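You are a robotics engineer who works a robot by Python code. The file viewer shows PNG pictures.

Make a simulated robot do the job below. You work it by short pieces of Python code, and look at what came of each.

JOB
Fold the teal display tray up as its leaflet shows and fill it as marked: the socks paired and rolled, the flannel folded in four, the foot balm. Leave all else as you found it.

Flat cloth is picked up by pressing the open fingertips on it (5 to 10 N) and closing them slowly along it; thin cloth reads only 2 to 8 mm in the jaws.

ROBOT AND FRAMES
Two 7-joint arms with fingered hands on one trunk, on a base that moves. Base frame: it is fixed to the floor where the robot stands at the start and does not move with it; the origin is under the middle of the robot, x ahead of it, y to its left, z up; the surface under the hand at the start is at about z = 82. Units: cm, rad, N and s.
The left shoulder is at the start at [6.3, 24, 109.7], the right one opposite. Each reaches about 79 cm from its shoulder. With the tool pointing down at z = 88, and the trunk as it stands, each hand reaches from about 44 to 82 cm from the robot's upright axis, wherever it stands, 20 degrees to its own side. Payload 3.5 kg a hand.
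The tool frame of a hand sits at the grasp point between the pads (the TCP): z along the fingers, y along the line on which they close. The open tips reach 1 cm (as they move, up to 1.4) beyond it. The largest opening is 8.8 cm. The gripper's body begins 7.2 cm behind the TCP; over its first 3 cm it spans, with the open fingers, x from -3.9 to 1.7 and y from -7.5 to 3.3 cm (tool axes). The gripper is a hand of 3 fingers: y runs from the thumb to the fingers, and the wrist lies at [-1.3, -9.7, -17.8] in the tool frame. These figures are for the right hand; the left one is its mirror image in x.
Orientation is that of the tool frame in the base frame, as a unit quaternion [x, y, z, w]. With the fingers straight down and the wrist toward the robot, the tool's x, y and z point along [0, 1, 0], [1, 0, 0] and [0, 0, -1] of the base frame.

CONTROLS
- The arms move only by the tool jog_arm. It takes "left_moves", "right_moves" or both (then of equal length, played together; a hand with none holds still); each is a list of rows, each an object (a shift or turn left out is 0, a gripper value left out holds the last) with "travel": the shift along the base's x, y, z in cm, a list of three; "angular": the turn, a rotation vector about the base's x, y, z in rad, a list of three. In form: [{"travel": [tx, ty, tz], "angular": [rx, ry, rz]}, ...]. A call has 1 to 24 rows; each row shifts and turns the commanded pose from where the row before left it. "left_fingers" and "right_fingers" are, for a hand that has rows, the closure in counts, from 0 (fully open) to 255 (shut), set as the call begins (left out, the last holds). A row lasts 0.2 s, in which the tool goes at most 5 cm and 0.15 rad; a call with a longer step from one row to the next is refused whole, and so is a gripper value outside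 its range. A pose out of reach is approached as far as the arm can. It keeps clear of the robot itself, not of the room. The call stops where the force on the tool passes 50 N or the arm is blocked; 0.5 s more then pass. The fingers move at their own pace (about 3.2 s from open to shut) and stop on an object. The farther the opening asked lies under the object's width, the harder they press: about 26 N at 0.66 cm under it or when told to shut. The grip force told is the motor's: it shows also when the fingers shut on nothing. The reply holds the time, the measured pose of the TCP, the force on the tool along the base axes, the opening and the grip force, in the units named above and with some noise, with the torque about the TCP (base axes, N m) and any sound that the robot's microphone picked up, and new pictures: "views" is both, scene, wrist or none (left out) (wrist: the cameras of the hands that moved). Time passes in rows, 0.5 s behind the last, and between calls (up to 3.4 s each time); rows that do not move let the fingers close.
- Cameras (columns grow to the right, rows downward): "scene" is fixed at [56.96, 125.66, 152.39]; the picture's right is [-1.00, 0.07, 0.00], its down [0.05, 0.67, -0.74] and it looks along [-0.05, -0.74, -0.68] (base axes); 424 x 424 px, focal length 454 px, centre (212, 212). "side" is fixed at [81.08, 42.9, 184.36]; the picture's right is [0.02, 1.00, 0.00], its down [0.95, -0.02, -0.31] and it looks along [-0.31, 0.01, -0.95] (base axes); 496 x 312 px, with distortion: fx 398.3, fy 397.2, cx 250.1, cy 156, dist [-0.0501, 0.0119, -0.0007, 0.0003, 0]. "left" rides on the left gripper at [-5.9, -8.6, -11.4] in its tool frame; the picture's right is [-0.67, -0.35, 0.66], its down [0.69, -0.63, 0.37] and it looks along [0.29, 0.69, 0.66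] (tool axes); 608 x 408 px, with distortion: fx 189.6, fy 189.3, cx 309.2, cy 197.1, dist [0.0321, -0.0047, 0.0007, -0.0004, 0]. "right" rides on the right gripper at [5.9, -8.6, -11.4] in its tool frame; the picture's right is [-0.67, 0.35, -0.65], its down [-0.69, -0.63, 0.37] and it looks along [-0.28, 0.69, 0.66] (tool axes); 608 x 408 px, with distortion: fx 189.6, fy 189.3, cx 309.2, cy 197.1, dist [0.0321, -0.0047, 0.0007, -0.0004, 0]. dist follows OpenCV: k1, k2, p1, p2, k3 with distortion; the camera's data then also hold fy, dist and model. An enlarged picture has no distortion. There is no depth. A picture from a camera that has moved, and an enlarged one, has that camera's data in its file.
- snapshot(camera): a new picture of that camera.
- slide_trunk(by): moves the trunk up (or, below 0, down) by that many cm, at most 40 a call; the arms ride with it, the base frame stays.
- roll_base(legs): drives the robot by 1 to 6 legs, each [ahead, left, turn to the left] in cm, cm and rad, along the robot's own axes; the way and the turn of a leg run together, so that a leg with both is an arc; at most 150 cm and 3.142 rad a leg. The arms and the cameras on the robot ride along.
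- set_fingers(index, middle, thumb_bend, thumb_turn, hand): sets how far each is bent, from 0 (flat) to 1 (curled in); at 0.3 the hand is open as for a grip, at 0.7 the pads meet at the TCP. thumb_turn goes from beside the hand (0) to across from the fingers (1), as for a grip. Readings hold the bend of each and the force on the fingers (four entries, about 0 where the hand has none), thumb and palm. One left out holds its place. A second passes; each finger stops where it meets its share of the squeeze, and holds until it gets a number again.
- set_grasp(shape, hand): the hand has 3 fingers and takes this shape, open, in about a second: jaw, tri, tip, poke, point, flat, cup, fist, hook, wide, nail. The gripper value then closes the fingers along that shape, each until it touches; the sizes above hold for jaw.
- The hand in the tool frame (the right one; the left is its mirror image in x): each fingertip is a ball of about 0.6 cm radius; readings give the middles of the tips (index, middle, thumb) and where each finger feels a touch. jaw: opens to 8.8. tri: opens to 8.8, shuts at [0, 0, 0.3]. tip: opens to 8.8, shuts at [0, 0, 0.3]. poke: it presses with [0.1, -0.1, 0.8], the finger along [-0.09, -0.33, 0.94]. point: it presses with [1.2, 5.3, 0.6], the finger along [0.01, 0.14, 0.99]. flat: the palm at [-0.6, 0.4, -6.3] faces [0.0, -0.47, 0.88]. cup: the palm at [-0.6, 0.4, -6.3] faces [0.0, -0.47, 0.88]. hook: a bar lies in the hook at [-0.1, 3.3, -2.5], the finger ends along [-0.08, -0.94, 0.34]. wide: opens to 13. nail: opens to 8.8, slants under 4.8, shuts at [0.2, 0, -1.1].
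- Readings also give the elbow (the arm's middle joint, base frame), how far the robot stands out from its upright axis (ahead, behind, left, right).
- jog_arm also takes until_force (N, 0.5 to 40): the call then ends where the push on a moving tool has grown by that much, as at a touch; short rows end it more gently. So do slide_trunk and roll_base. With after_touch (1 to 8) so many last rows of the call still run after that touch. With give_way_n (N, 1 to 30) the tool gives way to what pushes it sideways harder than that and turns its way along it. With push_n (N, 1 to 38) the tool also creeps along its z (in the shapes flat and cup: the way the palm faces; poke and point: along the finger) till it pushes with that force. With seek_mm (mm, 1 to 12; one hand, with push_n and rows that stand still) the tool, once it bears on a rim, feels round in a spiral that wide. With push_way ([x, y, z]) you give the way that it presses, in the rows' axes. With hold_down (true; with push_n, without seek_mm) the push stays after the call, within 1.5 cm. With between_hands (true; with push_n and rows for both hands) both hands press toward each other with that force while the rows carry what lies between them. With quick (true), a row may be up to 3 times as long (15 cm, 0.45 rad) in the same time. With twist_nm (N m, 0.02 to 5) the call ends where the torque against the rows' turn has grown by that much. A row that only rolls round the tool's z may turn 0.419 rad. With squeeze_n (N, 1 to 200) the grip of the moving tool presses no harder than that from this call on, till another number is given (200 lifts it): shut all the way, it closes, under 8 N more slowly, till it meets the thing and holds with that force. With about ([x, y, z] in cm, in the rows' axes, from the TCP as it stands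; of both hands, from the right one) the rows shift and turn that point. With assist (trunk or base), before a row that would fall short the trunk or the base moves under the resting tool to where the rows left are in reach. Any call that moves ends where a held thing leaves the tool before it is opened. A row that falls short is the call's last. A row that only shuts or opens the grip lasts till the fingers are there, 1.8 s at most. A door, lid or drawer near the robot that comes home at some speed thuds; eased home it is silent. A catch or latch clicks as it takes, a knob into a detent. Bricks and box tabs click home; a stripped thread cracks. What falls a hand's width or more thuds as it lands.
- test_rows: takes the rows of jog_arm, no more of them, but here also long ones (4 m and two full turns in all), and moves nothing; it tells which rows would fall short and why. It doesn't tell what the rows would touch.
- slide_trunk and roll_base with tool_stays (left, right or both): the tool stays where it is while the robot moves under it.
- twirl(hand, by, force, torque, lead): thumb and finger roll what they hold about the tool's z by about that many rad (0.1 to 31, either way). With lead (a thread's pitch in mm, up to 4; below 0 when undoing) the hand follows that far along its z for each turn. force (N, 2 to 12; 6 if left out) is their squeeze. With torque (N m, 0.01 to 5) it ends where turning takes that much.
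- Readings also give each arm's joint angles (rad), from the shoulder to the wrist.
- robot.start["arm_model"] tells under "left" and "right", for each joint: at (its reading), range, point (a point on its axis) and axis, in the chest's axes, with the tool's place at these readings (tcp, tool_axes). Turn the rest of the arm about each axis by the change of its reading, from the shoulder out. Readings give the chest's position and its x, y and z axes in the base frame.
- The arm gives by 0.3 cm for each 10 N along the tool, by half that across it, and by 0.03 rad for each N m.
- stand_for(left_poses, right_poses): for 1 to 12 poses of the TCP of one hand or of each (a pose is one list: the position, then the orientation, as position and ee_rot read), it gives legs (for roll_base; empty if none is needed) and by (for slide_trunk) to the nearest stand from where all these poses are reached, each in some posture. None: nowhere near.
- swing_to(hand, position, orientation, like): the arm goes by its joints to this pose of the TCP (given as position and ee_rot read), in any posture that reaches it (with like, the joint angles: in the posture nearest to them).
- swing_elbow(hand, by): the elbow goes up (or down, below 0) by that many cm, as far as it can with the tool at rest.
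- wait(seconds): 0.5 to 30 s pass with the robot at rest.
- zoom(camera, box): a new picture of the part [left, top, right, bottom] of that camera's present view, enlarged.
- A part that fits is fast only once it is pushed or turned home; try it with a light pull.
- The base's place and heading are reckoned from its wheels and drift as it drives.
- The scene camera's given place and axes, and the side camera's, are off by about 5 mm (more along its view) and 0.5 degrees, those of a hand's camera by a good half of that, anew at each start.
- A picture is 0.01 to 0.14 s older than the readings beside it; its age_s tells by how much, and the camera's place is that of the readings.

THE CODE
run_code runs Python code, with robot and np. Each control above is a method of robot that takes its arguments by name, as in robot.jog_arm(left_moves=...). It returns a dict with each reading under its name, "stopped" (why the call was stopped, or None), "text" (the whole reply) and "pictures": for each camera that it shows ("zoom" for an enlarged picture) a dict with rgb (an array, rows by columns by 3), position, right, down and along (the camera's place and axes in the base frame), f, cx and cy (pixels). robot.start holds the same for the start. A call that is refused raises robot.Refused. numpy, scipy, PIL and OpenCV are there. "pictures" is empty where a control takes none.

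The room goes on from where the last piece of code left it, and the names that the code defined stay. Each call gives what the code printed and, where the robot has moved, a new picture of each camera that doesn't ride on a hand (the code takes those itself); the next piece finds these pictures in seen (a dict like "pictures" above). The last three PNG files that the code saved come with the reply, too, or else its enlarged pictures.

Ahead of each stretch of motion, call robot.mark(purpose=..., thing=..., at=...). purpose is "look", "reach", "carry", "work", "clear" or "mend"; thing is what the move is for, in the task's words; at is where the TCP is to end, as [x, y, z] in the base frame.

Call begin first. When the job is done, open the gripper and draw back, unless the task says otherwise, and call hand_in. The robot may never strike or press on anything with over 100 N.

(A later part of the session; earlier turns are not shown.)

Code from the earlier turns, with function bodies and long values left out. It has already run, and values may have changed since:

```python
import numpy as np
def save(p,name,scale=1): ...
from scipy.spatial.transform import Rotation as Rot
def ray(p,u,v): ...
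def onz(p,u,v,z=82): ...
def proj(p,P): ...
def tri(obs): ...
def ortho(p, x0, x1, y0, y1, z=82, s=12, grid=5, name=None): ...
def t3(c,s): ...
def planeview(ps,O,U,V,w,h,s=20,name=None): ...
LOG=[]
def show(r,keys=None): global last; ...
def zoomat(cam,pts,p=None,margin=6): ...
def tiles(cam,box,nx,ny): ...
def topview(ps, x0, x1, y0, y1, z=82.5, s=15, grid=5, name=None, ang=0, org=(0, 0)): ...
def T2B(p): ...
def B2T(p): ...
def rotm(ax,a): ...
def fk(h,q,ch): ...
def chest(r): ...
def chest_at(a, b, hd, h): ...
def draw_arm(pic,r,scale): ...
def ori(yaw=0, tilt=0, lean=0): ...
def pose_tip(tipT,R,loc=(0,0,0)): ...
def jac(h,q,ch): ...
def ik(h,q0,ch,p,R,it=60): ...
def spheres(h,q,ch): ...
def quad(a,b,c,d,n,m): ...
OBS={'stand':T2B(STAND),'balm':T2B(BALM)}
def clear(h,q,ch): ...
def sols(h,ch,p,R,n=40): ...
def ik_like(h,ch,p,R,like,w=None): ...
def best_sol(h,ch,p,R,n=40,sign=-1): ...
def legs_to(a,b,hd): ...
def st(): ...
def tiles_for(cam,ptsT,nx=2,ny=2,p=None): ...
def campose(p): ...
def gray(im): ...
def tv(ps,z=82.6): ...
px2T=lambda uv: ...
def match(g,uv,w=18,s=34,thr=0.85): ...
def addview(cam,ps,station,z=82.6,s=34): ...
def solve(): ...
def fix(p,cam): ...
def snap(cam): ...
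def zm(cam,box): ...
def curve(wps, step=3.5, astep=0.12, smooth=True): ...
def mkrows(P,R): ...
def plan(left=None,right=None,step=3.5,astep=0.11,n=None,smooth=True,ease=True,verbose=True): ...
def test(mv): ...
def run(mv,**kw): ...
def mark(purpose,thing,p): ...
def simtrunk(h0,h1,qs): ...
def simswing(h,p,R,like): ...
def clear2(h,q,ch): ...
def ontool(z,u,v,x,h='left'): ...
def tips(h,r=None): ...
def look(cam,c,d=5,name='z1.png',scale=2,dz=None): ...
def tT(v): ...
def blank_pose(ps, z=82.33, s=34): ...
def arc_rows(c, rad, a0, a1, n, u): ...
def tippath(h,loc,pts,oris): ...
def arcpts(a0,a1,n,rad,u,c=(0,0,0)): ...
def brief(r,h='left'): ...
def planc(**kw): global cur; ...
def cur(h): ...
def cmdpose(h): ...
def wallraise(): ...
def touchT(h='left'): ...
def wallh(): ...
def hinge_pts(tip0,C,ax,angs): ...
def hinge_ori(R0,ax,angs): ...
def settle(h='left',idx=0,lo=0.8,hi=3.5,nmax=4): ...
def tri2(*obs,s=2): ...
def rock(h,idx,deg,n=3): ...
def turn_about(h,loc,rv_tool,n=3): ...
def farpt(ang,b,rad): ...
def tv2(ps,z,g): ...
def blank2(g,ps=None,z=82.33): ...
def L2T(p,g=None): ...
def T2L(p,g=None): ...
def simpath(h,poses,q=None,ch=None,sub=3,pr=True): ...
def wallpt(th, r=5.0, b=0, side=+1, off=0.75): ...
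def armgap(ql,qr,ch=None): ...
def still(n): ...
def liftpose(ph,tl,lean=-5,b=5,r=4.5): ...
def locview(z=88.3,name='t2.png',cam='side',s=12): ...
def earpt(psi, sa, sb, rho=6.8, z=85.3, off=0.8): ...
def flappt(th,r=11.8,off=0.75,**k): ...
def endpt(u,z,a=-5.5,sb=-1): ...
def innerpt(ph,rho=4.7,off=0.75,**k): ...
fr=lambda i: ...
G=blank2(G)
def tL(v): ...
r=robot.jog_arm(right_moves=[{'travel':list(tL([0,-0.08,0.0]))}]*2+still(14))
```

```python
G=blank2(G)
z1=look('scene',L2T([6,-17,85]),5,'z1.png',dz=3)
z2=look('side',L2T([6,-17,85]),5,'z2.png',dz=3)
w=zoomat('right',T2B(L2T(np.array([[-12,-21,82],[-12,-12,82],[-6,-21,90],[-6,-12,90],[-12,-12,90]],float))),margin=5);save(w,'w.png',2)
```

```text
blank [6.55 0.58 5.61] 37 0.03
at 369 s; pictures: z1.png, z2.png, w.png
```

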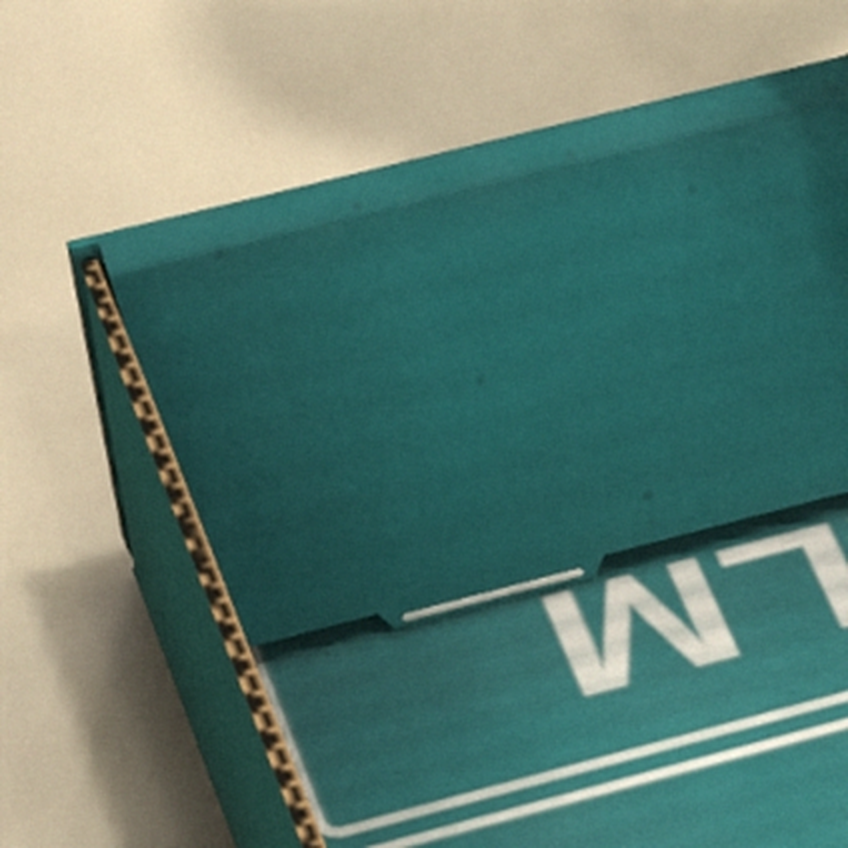

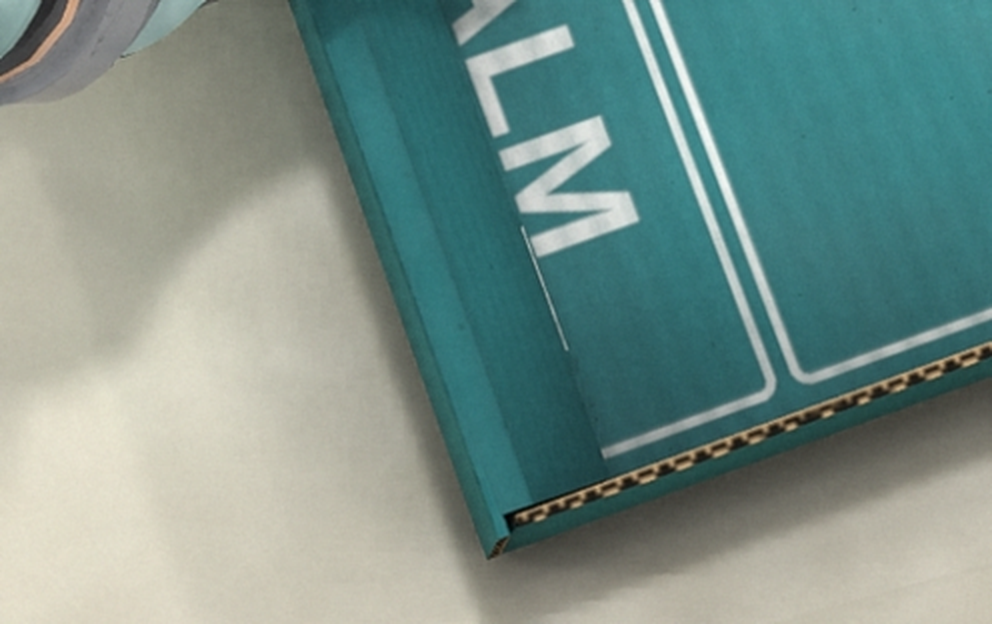

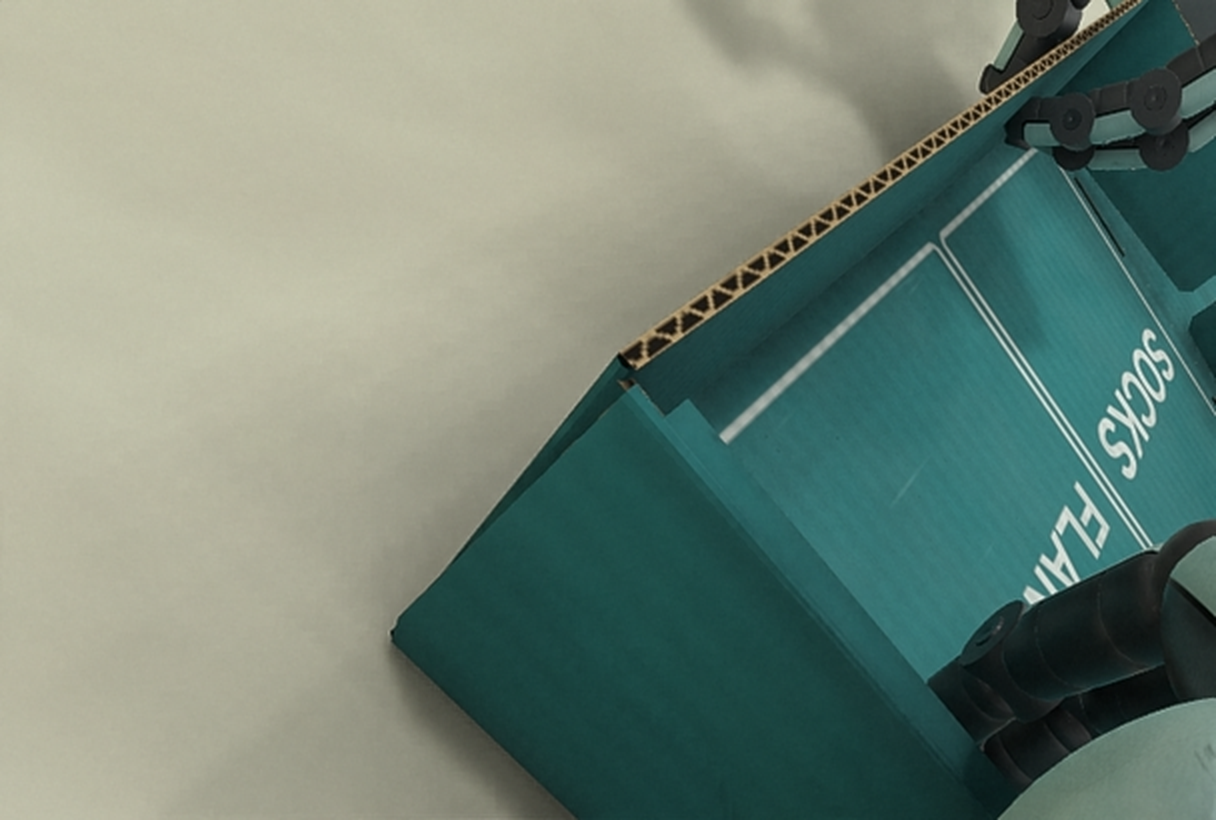

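```python
for nm,a_,b_ in [('tab line far end',(405,617),(567,349)),('tab line near end',(583,572),(523,228)),('spine outer far',(68,243),(490,557)),('spine inner far',(110,278),(530,503)),('M corner',(583,695),(640,222))]:
    t=tri2((z1,*a_),(z2,*b_));print(nm,T2L(t[0]),t[1])
```

```text
tab line far end [  6.98 -15.45  82.53] [0.01, 0.01]
tab line near end [  4.25 -15.46  82.51] [0.03, 0.03]
spine outer far [ 10.64 -18.81  88.29] [0.17, 0.17]
spine inner far [ 10.09 -17.72  88.36] [0.01, 0.01]
M corner [  4.95 -13.03  82.34] [0.02, 0.02]
at 369 s; pictures: none, as the robot has not moved
```

```python
p,R,_=cur('right');loc=np.array(last['right_fingertips'][2]);t=tips('right')[2]
n=12
pts_=[t+np.array(B2T(T2B([0,0,0])+tL([0,-0.25*min(1,i/4),0]))) for i in range(n+1)]
ors=[R@Rot.from_euler('x',-11*i/n,degrees=True).as_matrix() for i in range(n+1)]
rows=tippath('right',loc,pts_,ors)+still(4)
simpath('right',[pose_tip(pts_[-1],ors[-1],loc)])
mark('work','right inner wall of the tray',pose_tip(pts_[-1],ors[-1],loc)[0])
r=robot.jog_arm(right_moves=rows,right_fingers=255,squeeze_n=200);brief(r,'right');brief(r,'left');print(last['right_fingertips'],last['right_grip_width'],[l for l in r['text'].split('\n') if 'sound' in l or 'click' in l])
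print(T2L(tips('right')),[T2L(p) for i,p in touchT('right')])
z1=look('scene',L2T([0,-17,85]),10,'z1.png',dz=3)
```

```text
[((1.0, 'upper', 'stand'), 0.48, 0.0)] [ 1.54  0.66 -0.6   0.89  2.39 -1.84 -0.68]
t 371.9 None tip [  4.56 -16.19  84.98] [  5.35 -18.64  84.86] F [ 2.09 -7.13 -1.7 ] ff [10.2, 3.4, 0.0, 0.1, 21.8, 0.0] touch [[0.46, 2.17, 0.25], [-0.93, 2.09, 0.35], [-0.03, 0.29, -0.04]] ft [0.57, 2.38, 0.36] otherF [-2.09  7.13  7.5 ] []
t 371.9 None tip [-3.66  3.59 86.37] [-4.69  4.04 86.28] F [-2.09  7.13  7.5 ] ff [8.0, 5.6, 0.0, 0.1, 15.1, 0.0] touch [[-0.53, -0.08, 0.27], [0.87, -0.09, 0.33], [0.06, -0.27, 0.08]] ft [-0.61, 0.34, 0.18] otherF [ 2.09 -7.13 -1.7 ] []
[[0.57, 2.38, 0.36], [-0.94, 2.51, 0.23], [0.02, -0.12, 0.06]] 2.26 []
[[ -3.62 -16.5   84.98]
 [ -2.13 -16.4   85.23]
 [ -3.08 -19.02  84.86]] [array([ -3.52, -16.73,  85.05]), array([ -2.13, -16.8 ,  85.04]), array([ -3.04, -18.63,  85.03])]
at 372 s; pictures: scene, side, z1.png
```

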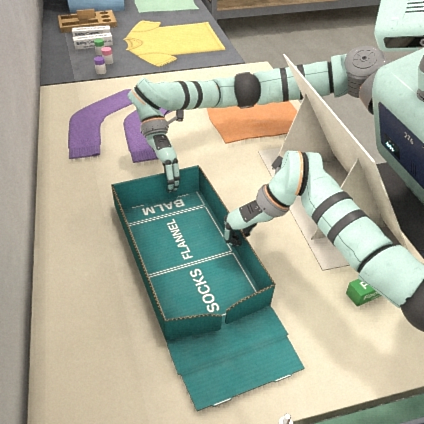

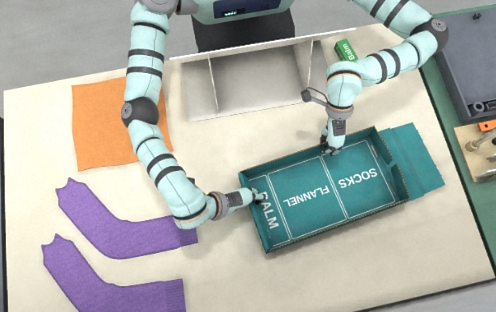

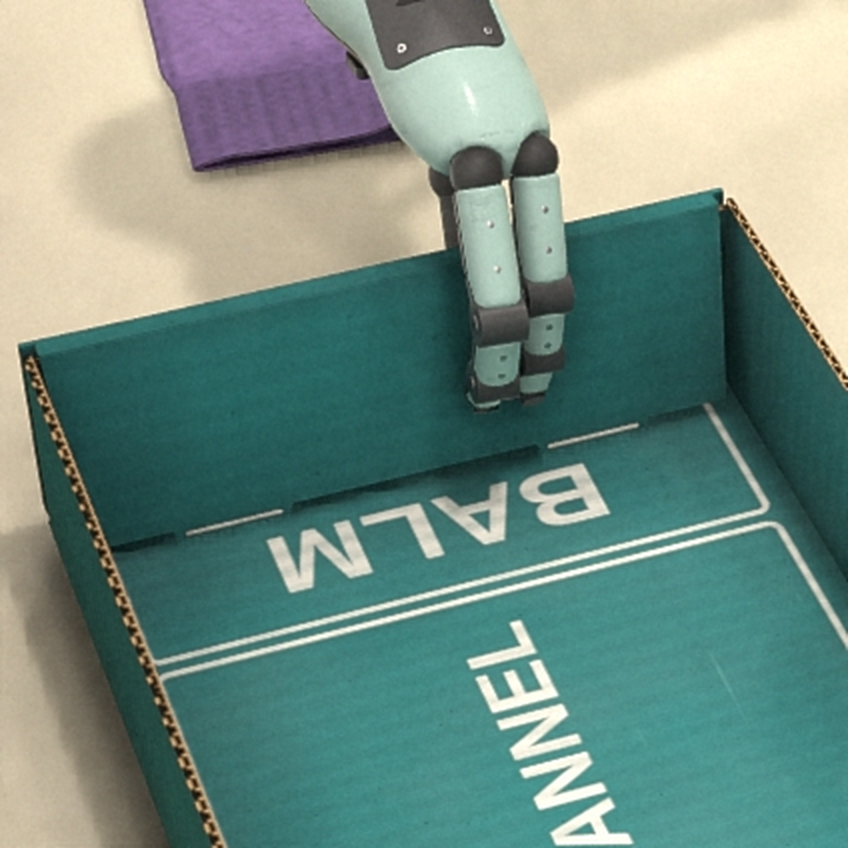

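```python
def snd(r): return [l for l in r['text'].split('\n') if 'sound' in l or 'click' in l or 'heard' in l]
p,R,_=cur('right');loc=np.array(last['right_fingertips'][2]);t=tips('right')[2]
n=10
pts_=[t+np.array(B2T(T2B([0,0,0])+tL([0,-0.7*i/n,0.1*i/n]))) for i in range(n+1)]
ors=[R@Rot.from_euler('x',-5*i/n,degrees=True).as_matrix() for i in range(n+1)]
rows=tippath('right',loc,pts_,ors)+still(4)
mark('work','right inner wall of the tray',pose_tip(pts_[-1],ors[-1],loc)[0])
r=robot.jog_arm(right_moves=rows);brief(r,'right');brief(r,'left');print(last['right_fingertips'],last['right_grip_width'],snd(r))
print(T2L(tips('right')),[T2L(p) for i,p in touchT('right')])
G=blank2(G)
z1=look('scene',L2T([0,-17,85]),10,'z1.png',dz=3)
z2=look('side',L2T([6,-17,85]),5,'z2.png',dz=3)
```

```text
t 375.5 None tip [  4.68 -17.26  85.43] [  5.36 -18.59  85.2 ] F [ 1.18 -0.68 -2.2 ] ff [14.2, 4.4, 0.0, 0.0, 19.2, 0.1] touch [[0.53, 1.58, 0.19], [-0.99, 1.74, 0.06], [-0.07, 0.73, -0.04]] ft [0.48, 1.87, 0.2] otherF [-1.87  3.08  7.3 ] []
t 375.5 None tip [-3.69  3.51 86.36] [-4.72  3.97 86.27] F [-1.87  3.08  7.3 ] ff [7.5, 5.8, 0.0, 0.1, 15.0, 0.1] touch [[-0.64, -0.05, 0.32], [0.92, -0.03, 0.36], [-0.09, -0.31, 0.16]] ft [-0.61, 0.34, 0.18] otherF [ 1.18 -0.68 -2.2 ] []
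[[0.48, 1.87, 0.2], [-0.96, 2.15, 0.17], [-0.05, 0.46, 0.08]] 1.53 []
[[ -3.61 -17.57  85.43]
 [ -2.18 -17.32  85.63]
 [ -3.07 -18.97  85.2 ]] [array([ -3.65, -17.85,  85.36]), array([ -2.15, -17.74,  85.63]), array([ -3.06, -18.74,  85.39])]
blank [6.53 0.62 5.77] 43 0.2
at 375 s; pictures: scene, side, z1.png, z2.png
```

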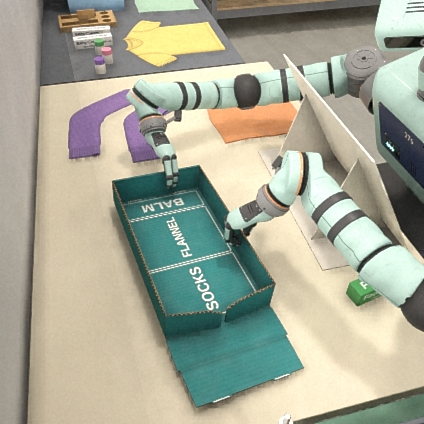

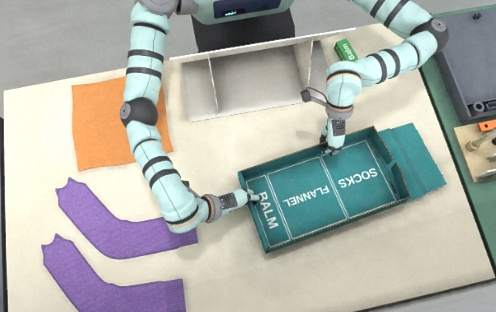

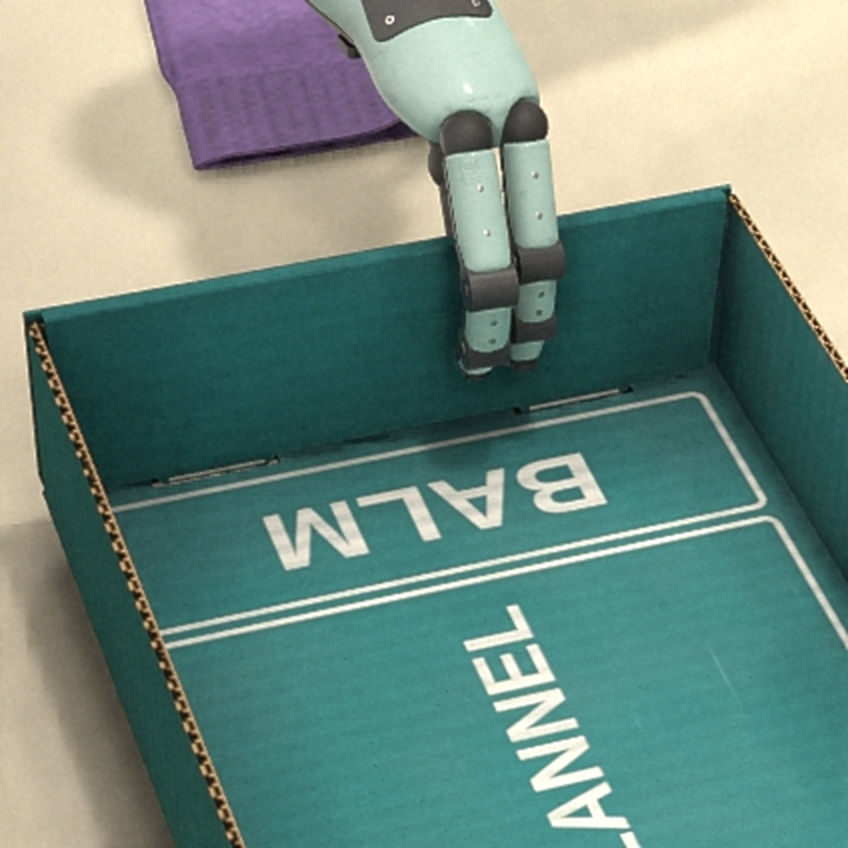

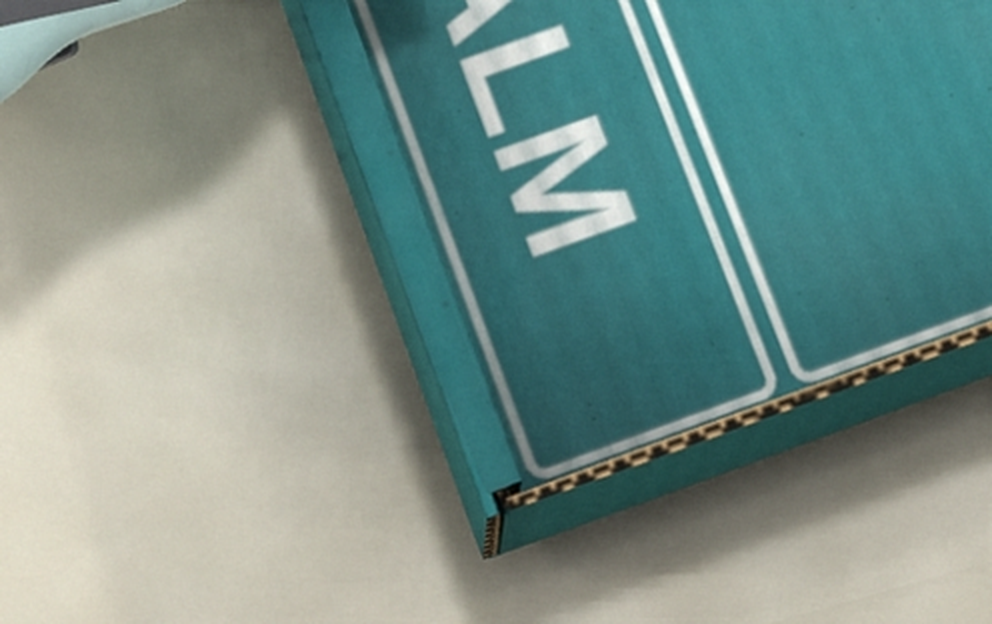

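```python
p,R,_=cur('right');loc=np.array([0,1.15,0.15]);t=B2T(p+R@loc)
n=10
pts_=[t+np.array([0,0,-1.1*i/n]) for i in range(n+1)]
ors=[R@Rot.from_euler('x',13*i/n,degrees=True).as_matrix() for i in range(n+1)]
rows=tippath('right',loc,pts_,ors)+still(3)
mark('work','right inner wall of the tray',pose_tip(pts_[-1],ors[-1],loc)[0])
r=robot.jog_arm(right_moves=rows,until_force=28);brief(r,'right');brief(r,'left');print(last['right_fingertips'],last['right_grip_width'],snd(r))
print(T2L(tips('right')),[T2L(p) for i,p in touchT('right')])
G=blank2(G)
z1=look('scene',L2T([0,-17,85]),8,'z1.png',dz=3)
```

```text
t 378.4 None tip [  4.79 -17.2   84.76] [  5.34 -18.75  84.88] F [ 1.48 -3.92  7.5 ] ff [13.7, 4.7, 0.0, 0.0, 21.5, 0.0] touch [[0.44, 1.59, 0.18], [-1.01, 1.62, 0.14], [0.04, 0.73, 0.12]] ft [0.39, 1.9, 0.15] otherF [1.01 2.23 7.2 ] []
t 378.4 None tip [-3.66  3.47 86.3 ] [-4.7   3.95 86.29] F [1.01 2.23 7.2 ] ff [8.0, 7.1, 0.0, 0.0, 14.1, 0.0] touch [[-0.61, 0.06, 0.25], [0.97, 0.09, 0.39], [-0.04, -0.3, 0.05]] ft [-0.63, 0.35, 0.27] otherF [ 1.48 -3.92  7.5 ] []
[[0.39, 1.9, 0.15], [-0.99, 2.0, 0.16], [-0.01, 0.31, -0.04]] 1.33 []
[[ -3.52 -17.55  84.76]
 [ -2.15 -17.46  84.86]
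 [ -3.14 -19.15  84.88]] [array([ -3.57, -17.86,  84.71]), array([ -2.13, -17.84,  84.86]), array([ -3.18, -18.73,  84.74])]
blank [6.6  0.42 5.44] 40 0.03
at 378 s; pictures: scene, side, z1.png
```

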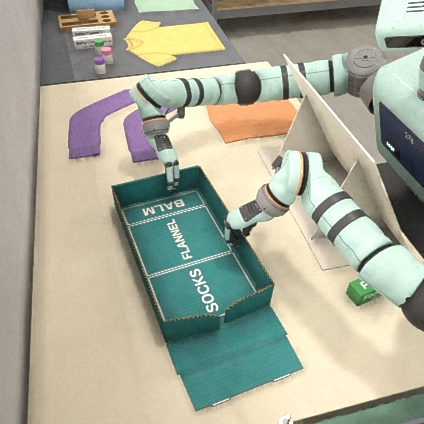

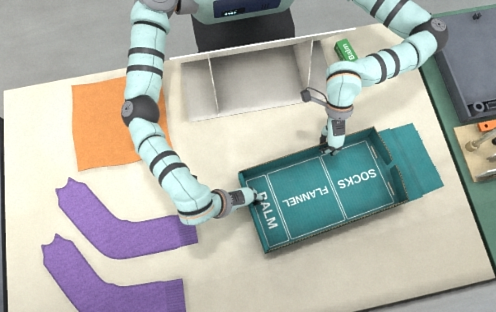

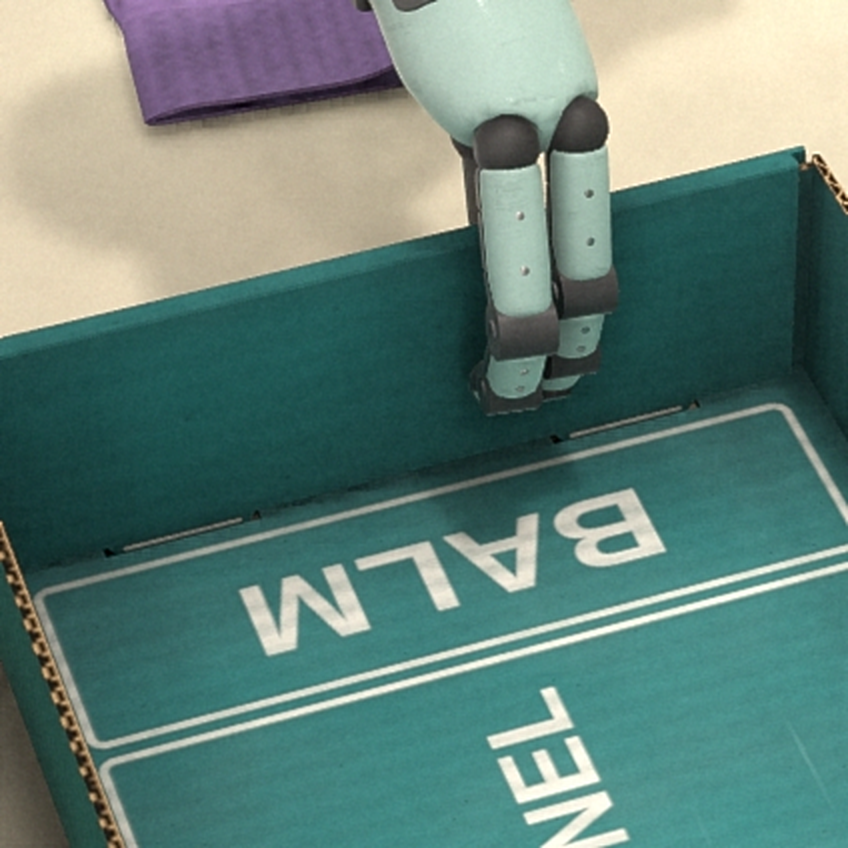

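```python
print([ (L['t'],k,L[k]) for L in LOG[-12:] for k in L if 'sound' in k or 'mic' in k or 'hear' in k])
rows=[{'travel':[0,0,-0.12]}]*7+still(2)
mark('work','right inner wall of the tray',cur('right')[0]+[0,0,-0.5])
r=robot.jog_arm(right_moves=rows);brief(r,'right');print(last['right_fingertips'],last['right_grip_width'],snd(r));print(list(r.keys()))
z1=look('scene',L2T([5.5,-17.5,83]),3,'z1.png',dz=1.5)
z2=look('scene',L2T([0,-17,85]),10,'z2.png',dz=3)
```

```text
[]
t 380.5 None tip [  4.76 -17.13  84.65] [  5.43 -18.69  84.73] F [ 2.68 -6.34 21.8 ] ff [14.5, 5.6, 0.0, 0.0, 25.8, 0.0] touch [[0.36, 1.65, 0.21], [-0.93, 1.66, 0.24], [-0.07, 0.72, 0.0]] ft [0.39, 2.01, 0.14] otherF [3.03 1.16 6.5 ] []
[[0.39, 2.01, 0.14], [-0.96, 2.13, 0.17], [-0.14, 0.4, -0.01]] 1.33 ['heard: click, click']
['stopped', 'text', 't', 'left_position', 'left_ee_rot', 'left_ft_force', 'left_mean force', 'left_wrist_torque', 'left_grip_width', 'left_finger_force', 'left_shape', 'left_bend', 'left_finger forces', 'left_fingertips', 'left_touch', 'left_joint angles', 'left_elbow', 'right_position', 'right_ee_rot', 'right_ft_force', 'right_mean force', 'right_wrist_torque', 'right_grip_width', 'right_finger_force', 'right_shape', 'right_bend', 'right_finger forces', 'right_fingertips', 'right_touch', 'right_joint angles', 'right_elbow', "right joints allow a turn about the tool's z of", 'trunk travel left (down, up)', 'robot x, y, heading', 'stands out', 'chest position', 'chest axes', 'heard', 'pictures']
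at 381 s; pictures: scene, side, z1.png, z2.png
```

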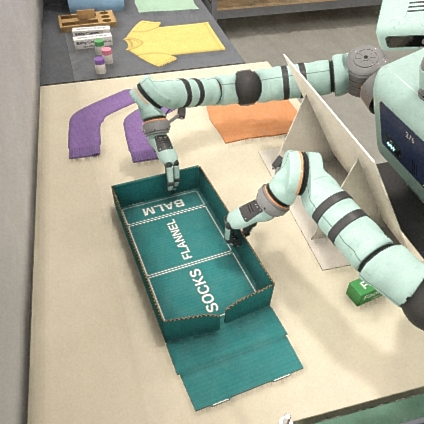

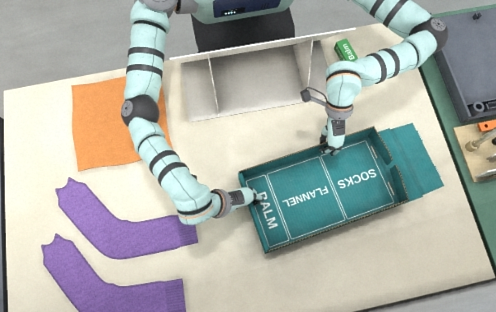

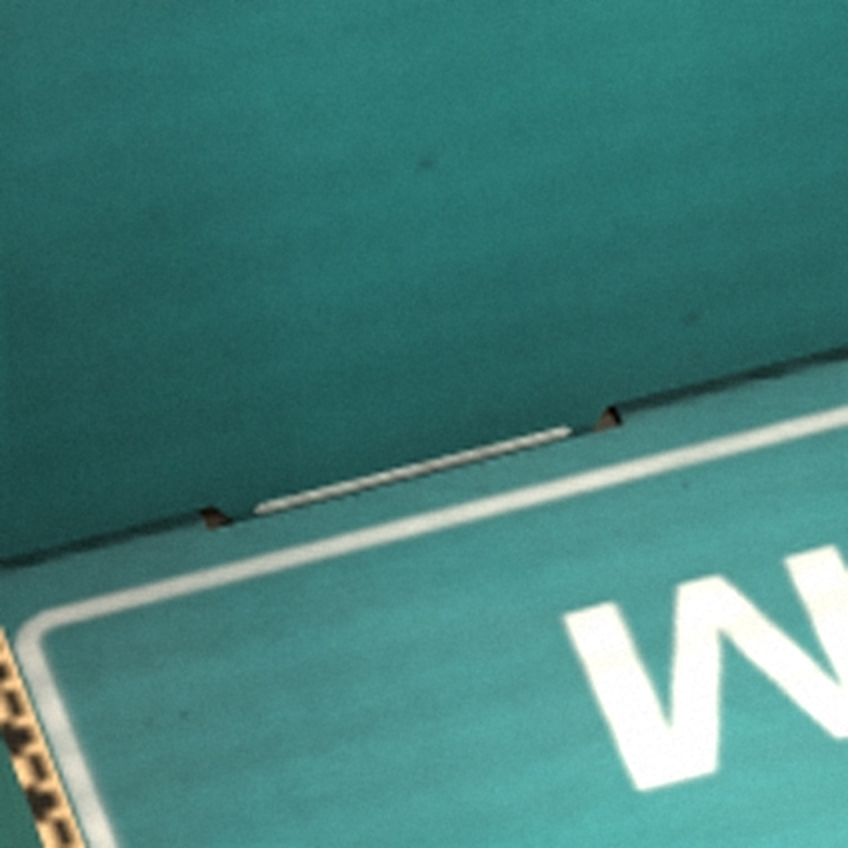

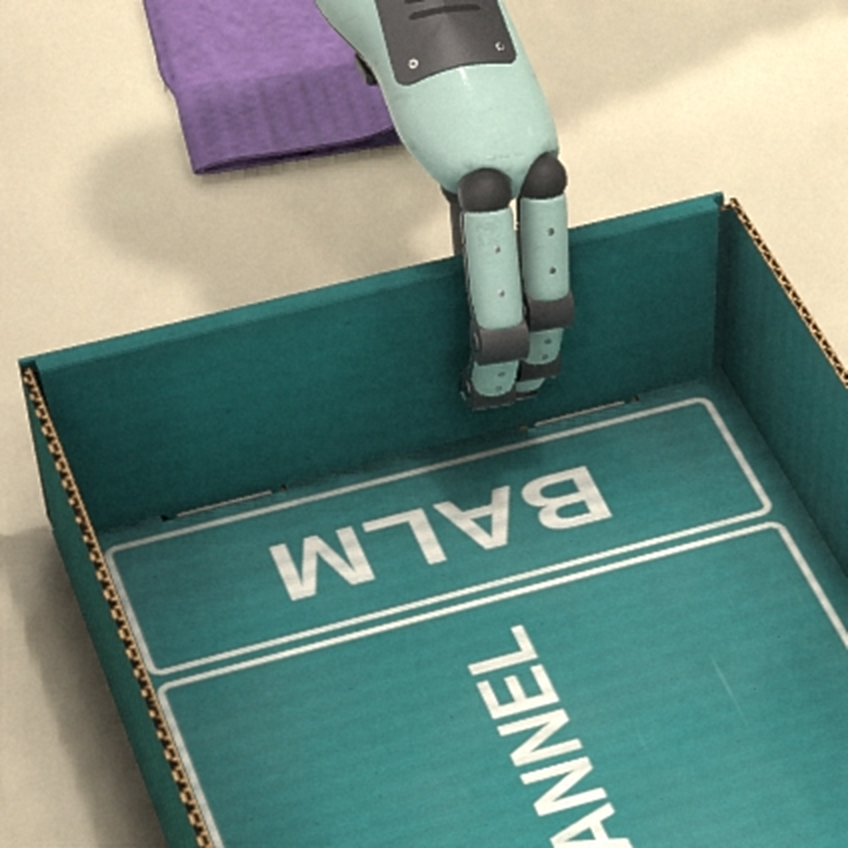

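```python
rows=turn_about('right',[0,1.15,0.15],[4,0,0],n=4)
for r_ in rows: r_['travel']=list(np.array(r_['travel'])+[0,0,-0.09])
r=robot.jog_arm(right_moves=rows+still(1));brief(r,'right');print(snd(r))
z0=look('scene',L2T([5.5,-17.5,83]),3,'z0.png',dz=1.5)
z1=zm('scene',[230,324,330,424]);save(z1,'z1.png',2)
z2=zm('side',[400,110,496,210]);save(z2,'z2.png',2)
```

```text
t 381.7 None tip [  4.74 -17.13  84.48] [  5.4  -18.69  84.67] F [ 3.11 -7.16 27.4 ] ff [14.9, 5.9, 0.0, 0.0, 28.1, 0.0] touch [[0.35, 1.68, 0.15], [-0.9, 1.53, 0.17], [-0.18, 0.66, -0.04]] ft [0.39, 2.01, 0.14] otherF [3.38 1.8  5.6 ] []
[]
at 382 s; pictures: scene, side, z0.png, z1.png, z2.png
```

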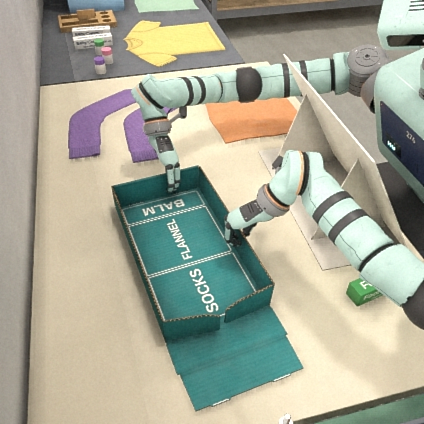

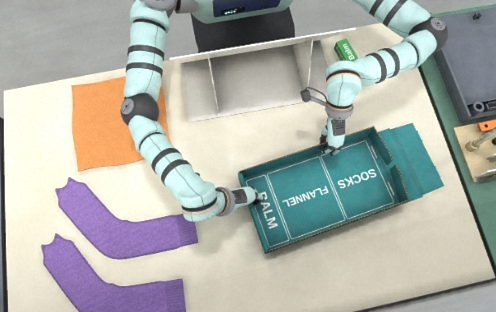

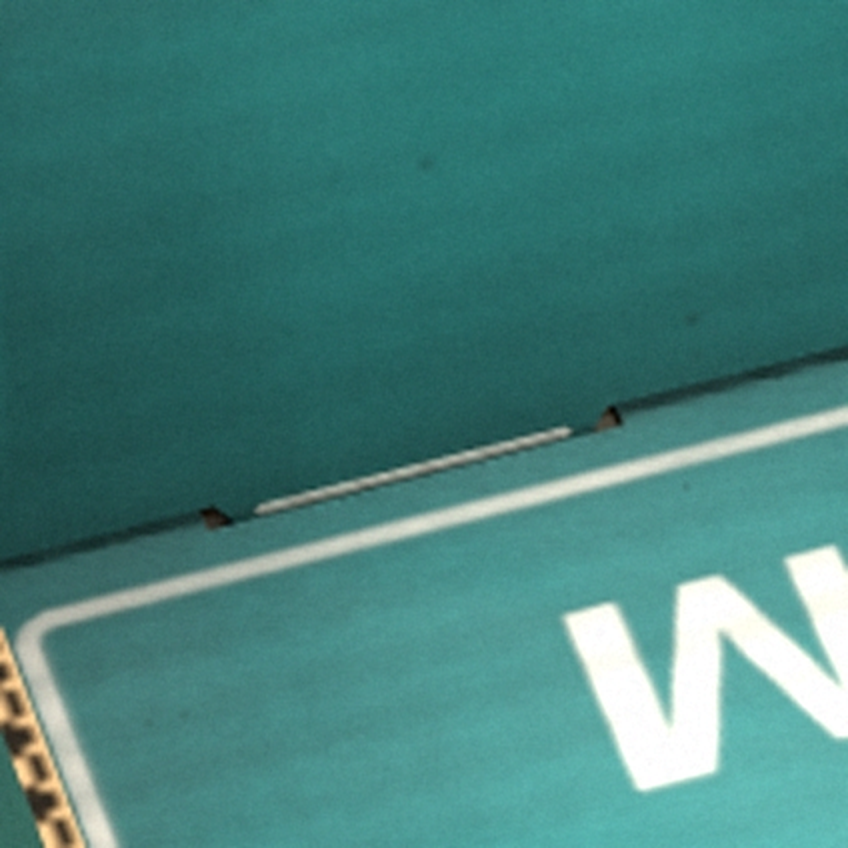

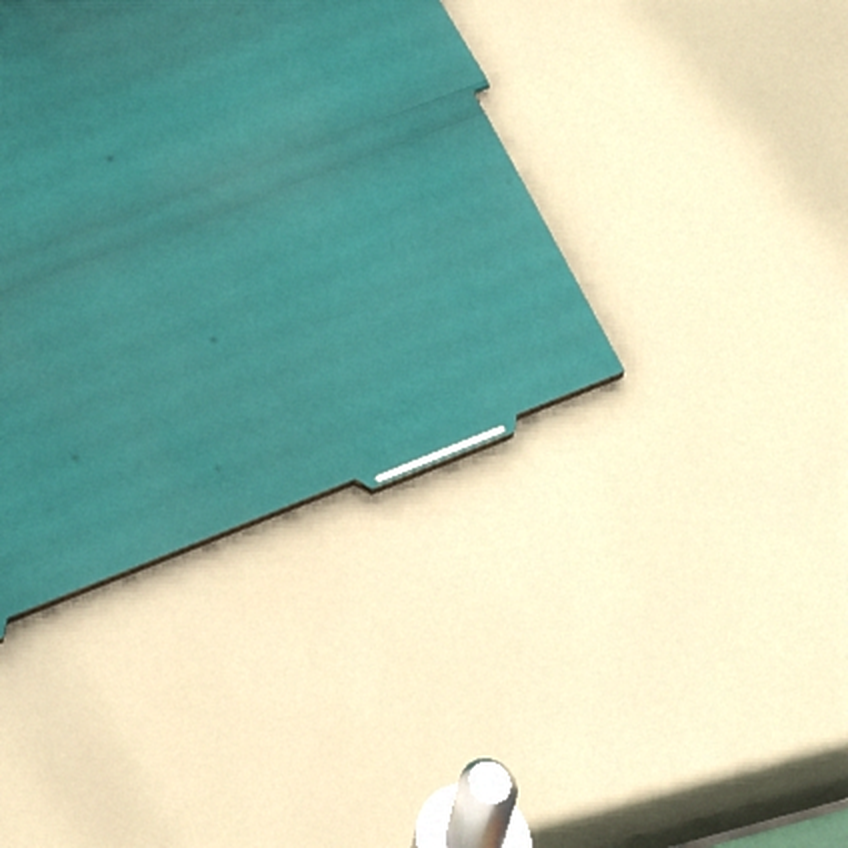

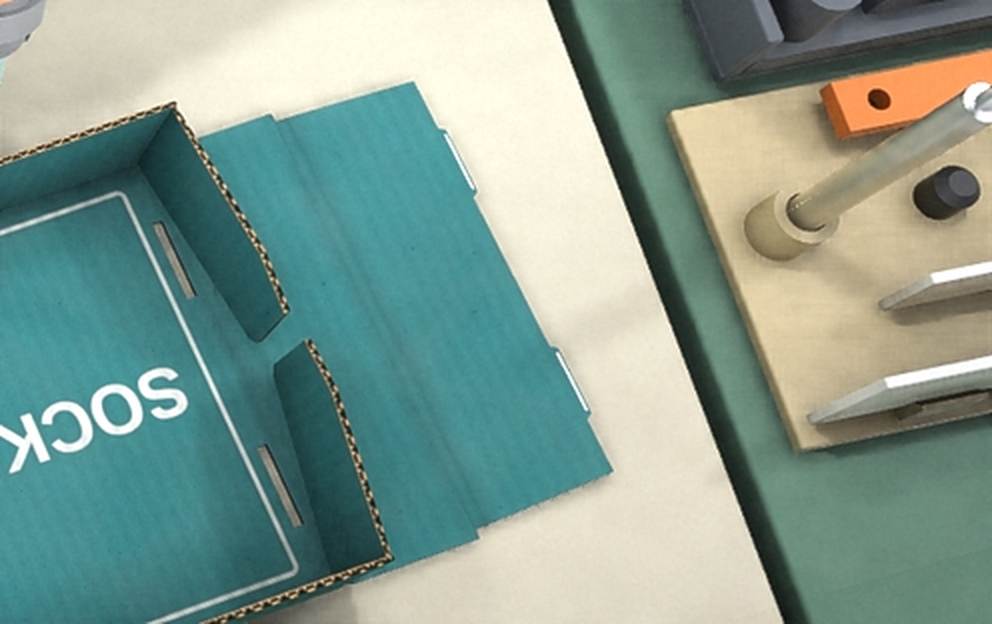

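```python
print(tri2((z1,472,838),(z2,982,103)));print(B2T(onz(z2,775/2,232/2,84)),B2T(onz(z2,668/2,110/2,84)),B2T(onz(z2,800/2,450/2,84)))
for zz in (100,103,106): print(B2T(onz(z1,489/2,781/2,zz)))
print(type(OBS['stand']),OBS['stand'].shape)
rod=[[4.4,44.6,z] for z in np.arange(84,107,1.0)]
plates=[[a_,b_,z] for a_ in (9.5,13) for b_ in np.arange(43,56,1.5) for z in np.arange(84,93,1.5)]
gtray=[[a_,44,z] for a_ in np.arange(-32,-3,1.5) for z in (84,87)]
OBS['rack']=T2B(np.array(rod+plates+gtray,float))
def leftcheck(g):
    global G
    Gs=G;G=np.array(g,float)
    LM2=np.array([0.89,8.38,-1.08]);LJ=np.array([0.9,5.0,0.3]);k=dict(a=-4.0,sb=1)
    R=ori(G[2]-83,-6,4)
    q=simpath('left',[pose_tip(L2T([-6,22,93]),ori(-35,0,0),LM2),pose_tip(L2T([-4,34.3,87.5]),R,LM2),pose_tip(L2T([-4,34,83.1]),R,LM2)]+[pose_tip(L2T(flappt(th,**k)),R,LM2) for th in (15,45,65)])
    R=ori(G[2]-89,0,5)
    q=simpath('left',[pose_tip(L2T(flappt(90,**k)),R,LJ)]+[pose_tip(L2T(innerpt(ph,**k)),R,LJ) for ph in (45,90,130)]+[pose_tip(L2T(endpt(0.4,2.8,**k)),ori(G[2]-90,15,4))],q)
    for b_ in (0,-5):
        qr=simpath('right',[pose_tip(L2T([-10.1,b_,91]),ori(G[2],0,10)),pose_tip(L2T([-10.1,b_,86.6]),ori(G[2],0,10))]);print(armgap(q,qr))
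    G=Gs
for g in [(6.0,-10.5,5.4),(5,-10,10)]:
    print(g);leftcheck(g)
```

```text
(array([ 4.62, 44.34, 97.76]), [0.01, 0.01])
[ 4.95 43.59 84.  ] [-1.5  41.27 84.  ] [14.32 40.69 84.  ]
[  4.7   44.48 100.  ]
[  5.54  45.55 103.  ]
[  6.39  46.61 106.  ]
<class 'numpy.ndarray'> (889, 3)
(6.0, -10.5, 5.4)
[((3.0, 'cam', 'stand'), 0.32, 0.01), ((6.7, 'fore', 'rack'), 0.34, 0.01), ((3.5, 'palm', 'table'), 0.42, 0.0), ((4.9, 'palm', 'table'), 0.45, 0.02), ((8.5, 'upper', 'rack'), 0.39, 0.0), ((9.4, 'upper', 'rack'), 0.39, 0.0)] [ 1.36  1.37 -0.61  1.58  2.47 -1.78 -0.22]
[((9.6, 'upper', 'rack'), 0.42, 0.0), ((8.6, 'upper', 'stand'), 0.52, 0.0), ((8.1, 'upper', 'stand'), 0.61, 0.02), ((6.8, 'upper', 'rack'), 0.67, 0.01), ((3.8, 'upper', 'rack'), 0.6, 0.0)] [ 1.19  0.99 -0.51  1.53  2.27 -1.44 -0.46]
[((4.3, 'fore', 'stand'), 0.57, 0.0), ((4.5, 'upper', 'stand'), 0.55, 0.0)] [ 1.68  0.93 -1.1   1.96  1.5  -1.6   1.84]
(15.5, 'palm', 'palm')
[((4.6, 'fore', 'stand'), 0.54, 0.0), ((6.1, 'fore', 'stand'), 0.52, 0.0)] [ 1.6   1.06 -1.03  2.    1.51 -1.54  1.71]
(20.4, 'palm', 'palm')
(5, -10, 10)
[((0.8, 'cam', 'stand'), 0.22, 0.01), ((7.9, 'palm', 'table'), 0.31, 0.01), ((3.5, 'palm', 'table'), 0.4, 0.0), ((4.9, 'palm', 'table'), 0.46, 0.0), ((10.4, 'palm', 'table'), 0.41, 0.0), ((10.8, 'upper', 'rack'), 0.42, 0.0)] [ 1.28  1.51 -0.59  1.78  2.45 -1.63 -0.14]
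[((9.6, 'upper', 'rack'), 0.47, 0.0), ((9.3, 'upper', 'rack'), 0.57, 0.0), ((8.0, 'upper', 'rack'), 0.67, 0.02), ((6.2, 'upper', 'rack'), 0.73, 0.01), ((2.3, 'upper', 'rack'), 0.68, 0.0)] [ 1.13  1.09 -0.52  1.71  2.18 -1.28 -0.36]
[((4.1, 'fore', 'stand'), 0.54, 0.0), ((5.0, 'upper', 'stand'), 0.52, 0.0)] [ 1.65  0.96 -1.07  1.99  1.51 -1.55  1.74]
(15.5, 'palm', 'palm')
[((4.7, 'fore', 'stand'), 0.53, 0.0), ((6.2, 'fore', 'stand'), 0.51, 0.0)] [ 1.57  1.09 -1.    2.01  1.53 -1.49  1.59]
(20.4, 'palm', 'palm')
at 382 s; pictures: none, as the robot has not moved
```

```python
OBS['rack']=T2B(np.array([[4.6,44.3,z] for z in np.arange(84,100.5,1.0)]+plates+gtray,float))
Gn=np.array([6.0,-10.5,5.4]);LM2=np.array([0.89,8.38,-1.08]);LJ=np.array([0.9,5.0,0.3])
RsL=ori(Gn[2]-83,-6,4)
pl,Rl,_=cur('left')
wl=[(pl+np.array([0,0,4.8]),Rl),pose_tip([-3,20,92],ori(-35,-3,-5)),pose_tip(L2T([-4,34.6,87.8],Gn),RsL,LM2)]
mv=plan(left=wl,n=17)
d=Gn[:2]-G[:2];s=np.linspace(0,1,15);s=0.4*s+0.6*(3*s**2-2*s**3)
rr=[{'travel':[0,0,0.3]}]*4+still(1)+[{'travel':list(tT([d[0]*x,d[1]*x,0]))} for x in np.diff(s)]
rl=[{'travel':[0,0,0.12]}]*2+mv['left_moves']
mark('carry','teal display tray',cur('right')[0]+tT([d[0],d[1],0.4]))
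r=robot.jog_arm(left_moves=rl,right_moves=rr,left_fingers=0);brief(r,'right');brief(r,'left');print(snd(r));st()
import inspect
_tiles_box=[170,90,400,260]
G=blank2(Gn,ps=tiles('side',_tiles_box,3,2))
z1=look('scene',L2T([0,-17,85]),10,'z1.png',dz=3)
```

```text
sim left 17 rows; worst (3.9, 'fore', 'stand', 2) margin 0.37 err 0.02 q [ 1.03  1.42 -0.36  1.46  2.5  -1.85 -0.47] elb [-33.06  44.17  98.98]
t 386.4 None tip [  4.14 -27.79  84.41] [  4.67 -29.25  84.85] F [0.87 2.98 4.4 ] ff [16.5, 6.3, 0.0, 0.0, 20.4, 0.1] touch [[0.69, 1.77, 0.32], [-0.87, 1.79, 0.21], [0.06, 0.87, 0.05]] ft [0.53, 2.0, 0.38] otherF [ 0.02 -0.82 -0.2 ] []
t 386.4 None tip [-3.16 26.95 86.62] [-4.82 36.63 87.81] F [ 0.02 -0.82 -0.2 ] ff [0.1, 0.0, 0.1, 0.0, 0.1, 0.0] touch None ft [-0.52, 4.88, 0.23] otherF [0.87 2.98 4.4 ] []
[]
 robot T [-60.92  -5.28] -0.036 trunk [-10.0, 35.5]
  left T [-3.74 31.76 87.41] q [ 1.01  1.41 -0.32  1.49  2.47 -1.86 -0.43] elbT [-32.97  44.41  98.3 ] (5.9, 'upper', 'rack')
  right T [  4.83 -29.73  84.85] q [ 1.52  0.86 -0.65  0.94  2.42 -2.   -0.67] elbT [-22.34 -43.77  96.9 ] (3.8, 'upper', 'stand')
blank [  5.98 -10.13   5.56] 40 0.02
at 388 s; pictures: scene, side, z1.png
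```

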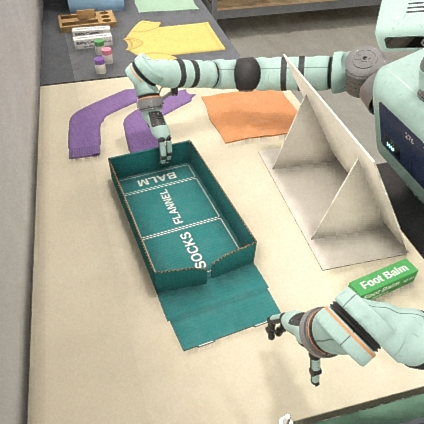

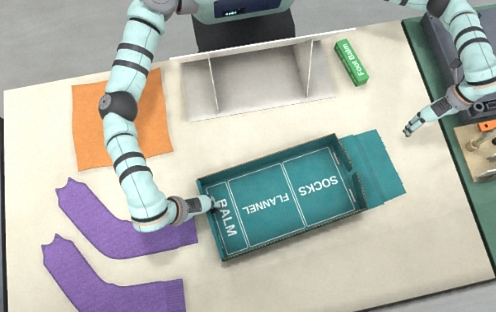

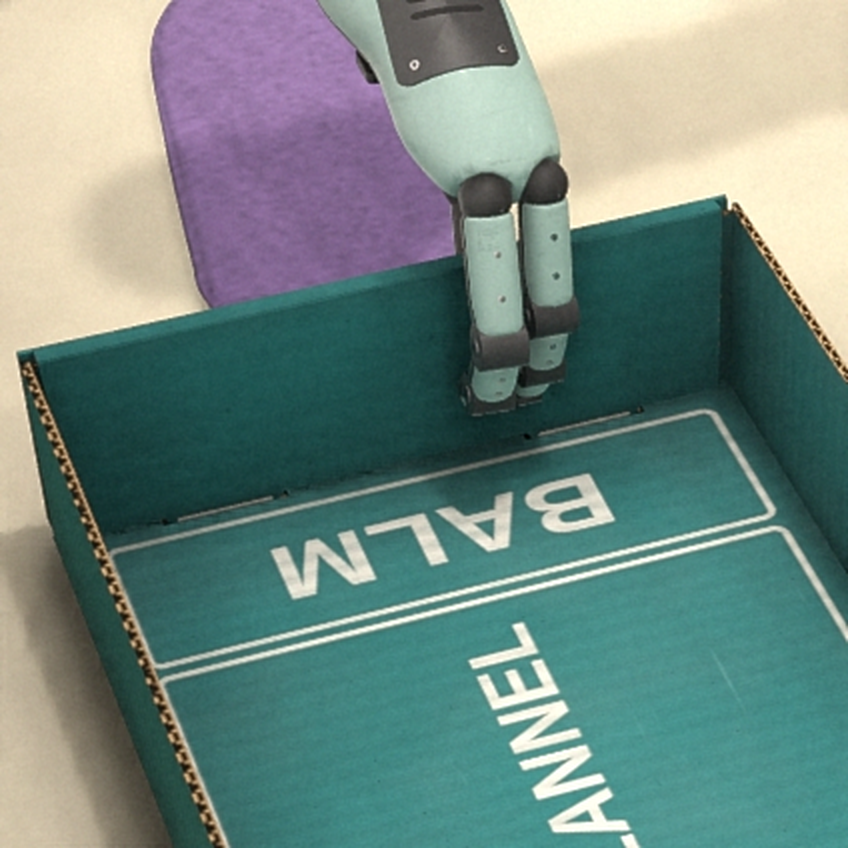

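```python
mark('reach','left end flap of the tray',pose_tip(L2T([-4,34,83.15]),RsL,LM2)[0])
r=robot.set_fingers(index=0.05,middle=0.05,hand='left');brief(r,'left')
Rq=ori(G[2]+3.5,0,9)
p,R,_=cur('right')
wr=[(p+np.array([0,0,5.6])+tL([0,0.6,0]),R),pose_tip(L2T([-8.5,-3,91.2]),ori(25,0,7)),pose_tip(L2T([-10.1,0.8,89.8]),Rq),pose_tip(L2T([-10.1,1,86.7]),Rq)]
mv=plan(right=wr,n=19)
mv['right_moves']=[{'travel':list(tL([0,0.25,0.08]))}]*3+mv['right_moves']
mv['right_moves'][4]['travel']=list(np.array(mv['right_moves'][4]['travel'])-tL([0,0.375,0.12]));mv['right_moves'][5]['travel']=list(np.array(mv['right_moves'][5]['travel'])-tL([0,0.375,0.12]))
mark('reach','near long wall of the tray',wr[-1][0])
r=robot.jog_arm(**mv,right_fingers=150);brief(r,'right');print(snd(r));st()
G=blank2(G,ps=tiles('side',_tiles_box,3,2));print(T2L(tips('right')),T2L(tips('left')))
z1=look('scene',L2T([0,-17,85]),10,'z1.png',dz=3)
z2=look('scene',L2T([0,19,85]),12,'z2.png',dz=3)
```

```text
t 389.7 None tip [-3.07 25.43 87.07] [-4.83 36.51 87.8 ] F [-0.38 -0.32 -1.  ] ff [0.0, 0.0, 0.0, 0.1, 0.1, 0.1] touch None ft [-0.69, 6.21, -0.38] otherF [1.09 3.03 4.5 ] []
 sim right 19 rows; worst (3.5, 'upper', 'stand', 2) margin 0.36 err 0.01 q [ 1.72  0.91 -1.12  1.95  1.51 -1.57  1.79] elb [-21.54 -43.26 101.46]
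t 395.3 None tip [-2.03 -9.43 86.08] [ -6.69 -10.74  86.15] F [ 0.09  0.39 -1.9 ] ff [0.0, 0.1, 0.0, 0.1, 0.0, 0.0] touch None ft [0.48, 2.39, 0.35] otherF [-0.91 -0.41 -0.5 ] []
[]
 robot T [-60.92  -5.28] -0.036 trunk [-10.0, 35.5]
  left T [-3.71 31.61 87.39] q [ 1.01  1.41 -0.32  1.49  2.47 -1.85 -0.43] elbT [-32.97  44.41  98.3 ] (5.9, 'upper', 'rack')
  right T [ -4.3  -10.34  86.35] q [ 1.71  0.92 -1.12  1.97  1.5  -1.58  1.79] elbT [-21.84 -43.37 101.3 ] (4.0, 'upper', 'stand')
blank [ 5.98 -9.75  5.49] 45 0.02
[[ -7.94   1.08  86.08]
 [ -7.82  -0.28  85.84]
 [-12.7    0.23  86.15]] [[-5.68 34.31 88.01]
 [-3.87 33.91 87.69]
 [-6.3  47.04 87.8 ]]
at 395 s; pictures: scene, side, z1.png, z2.png
```

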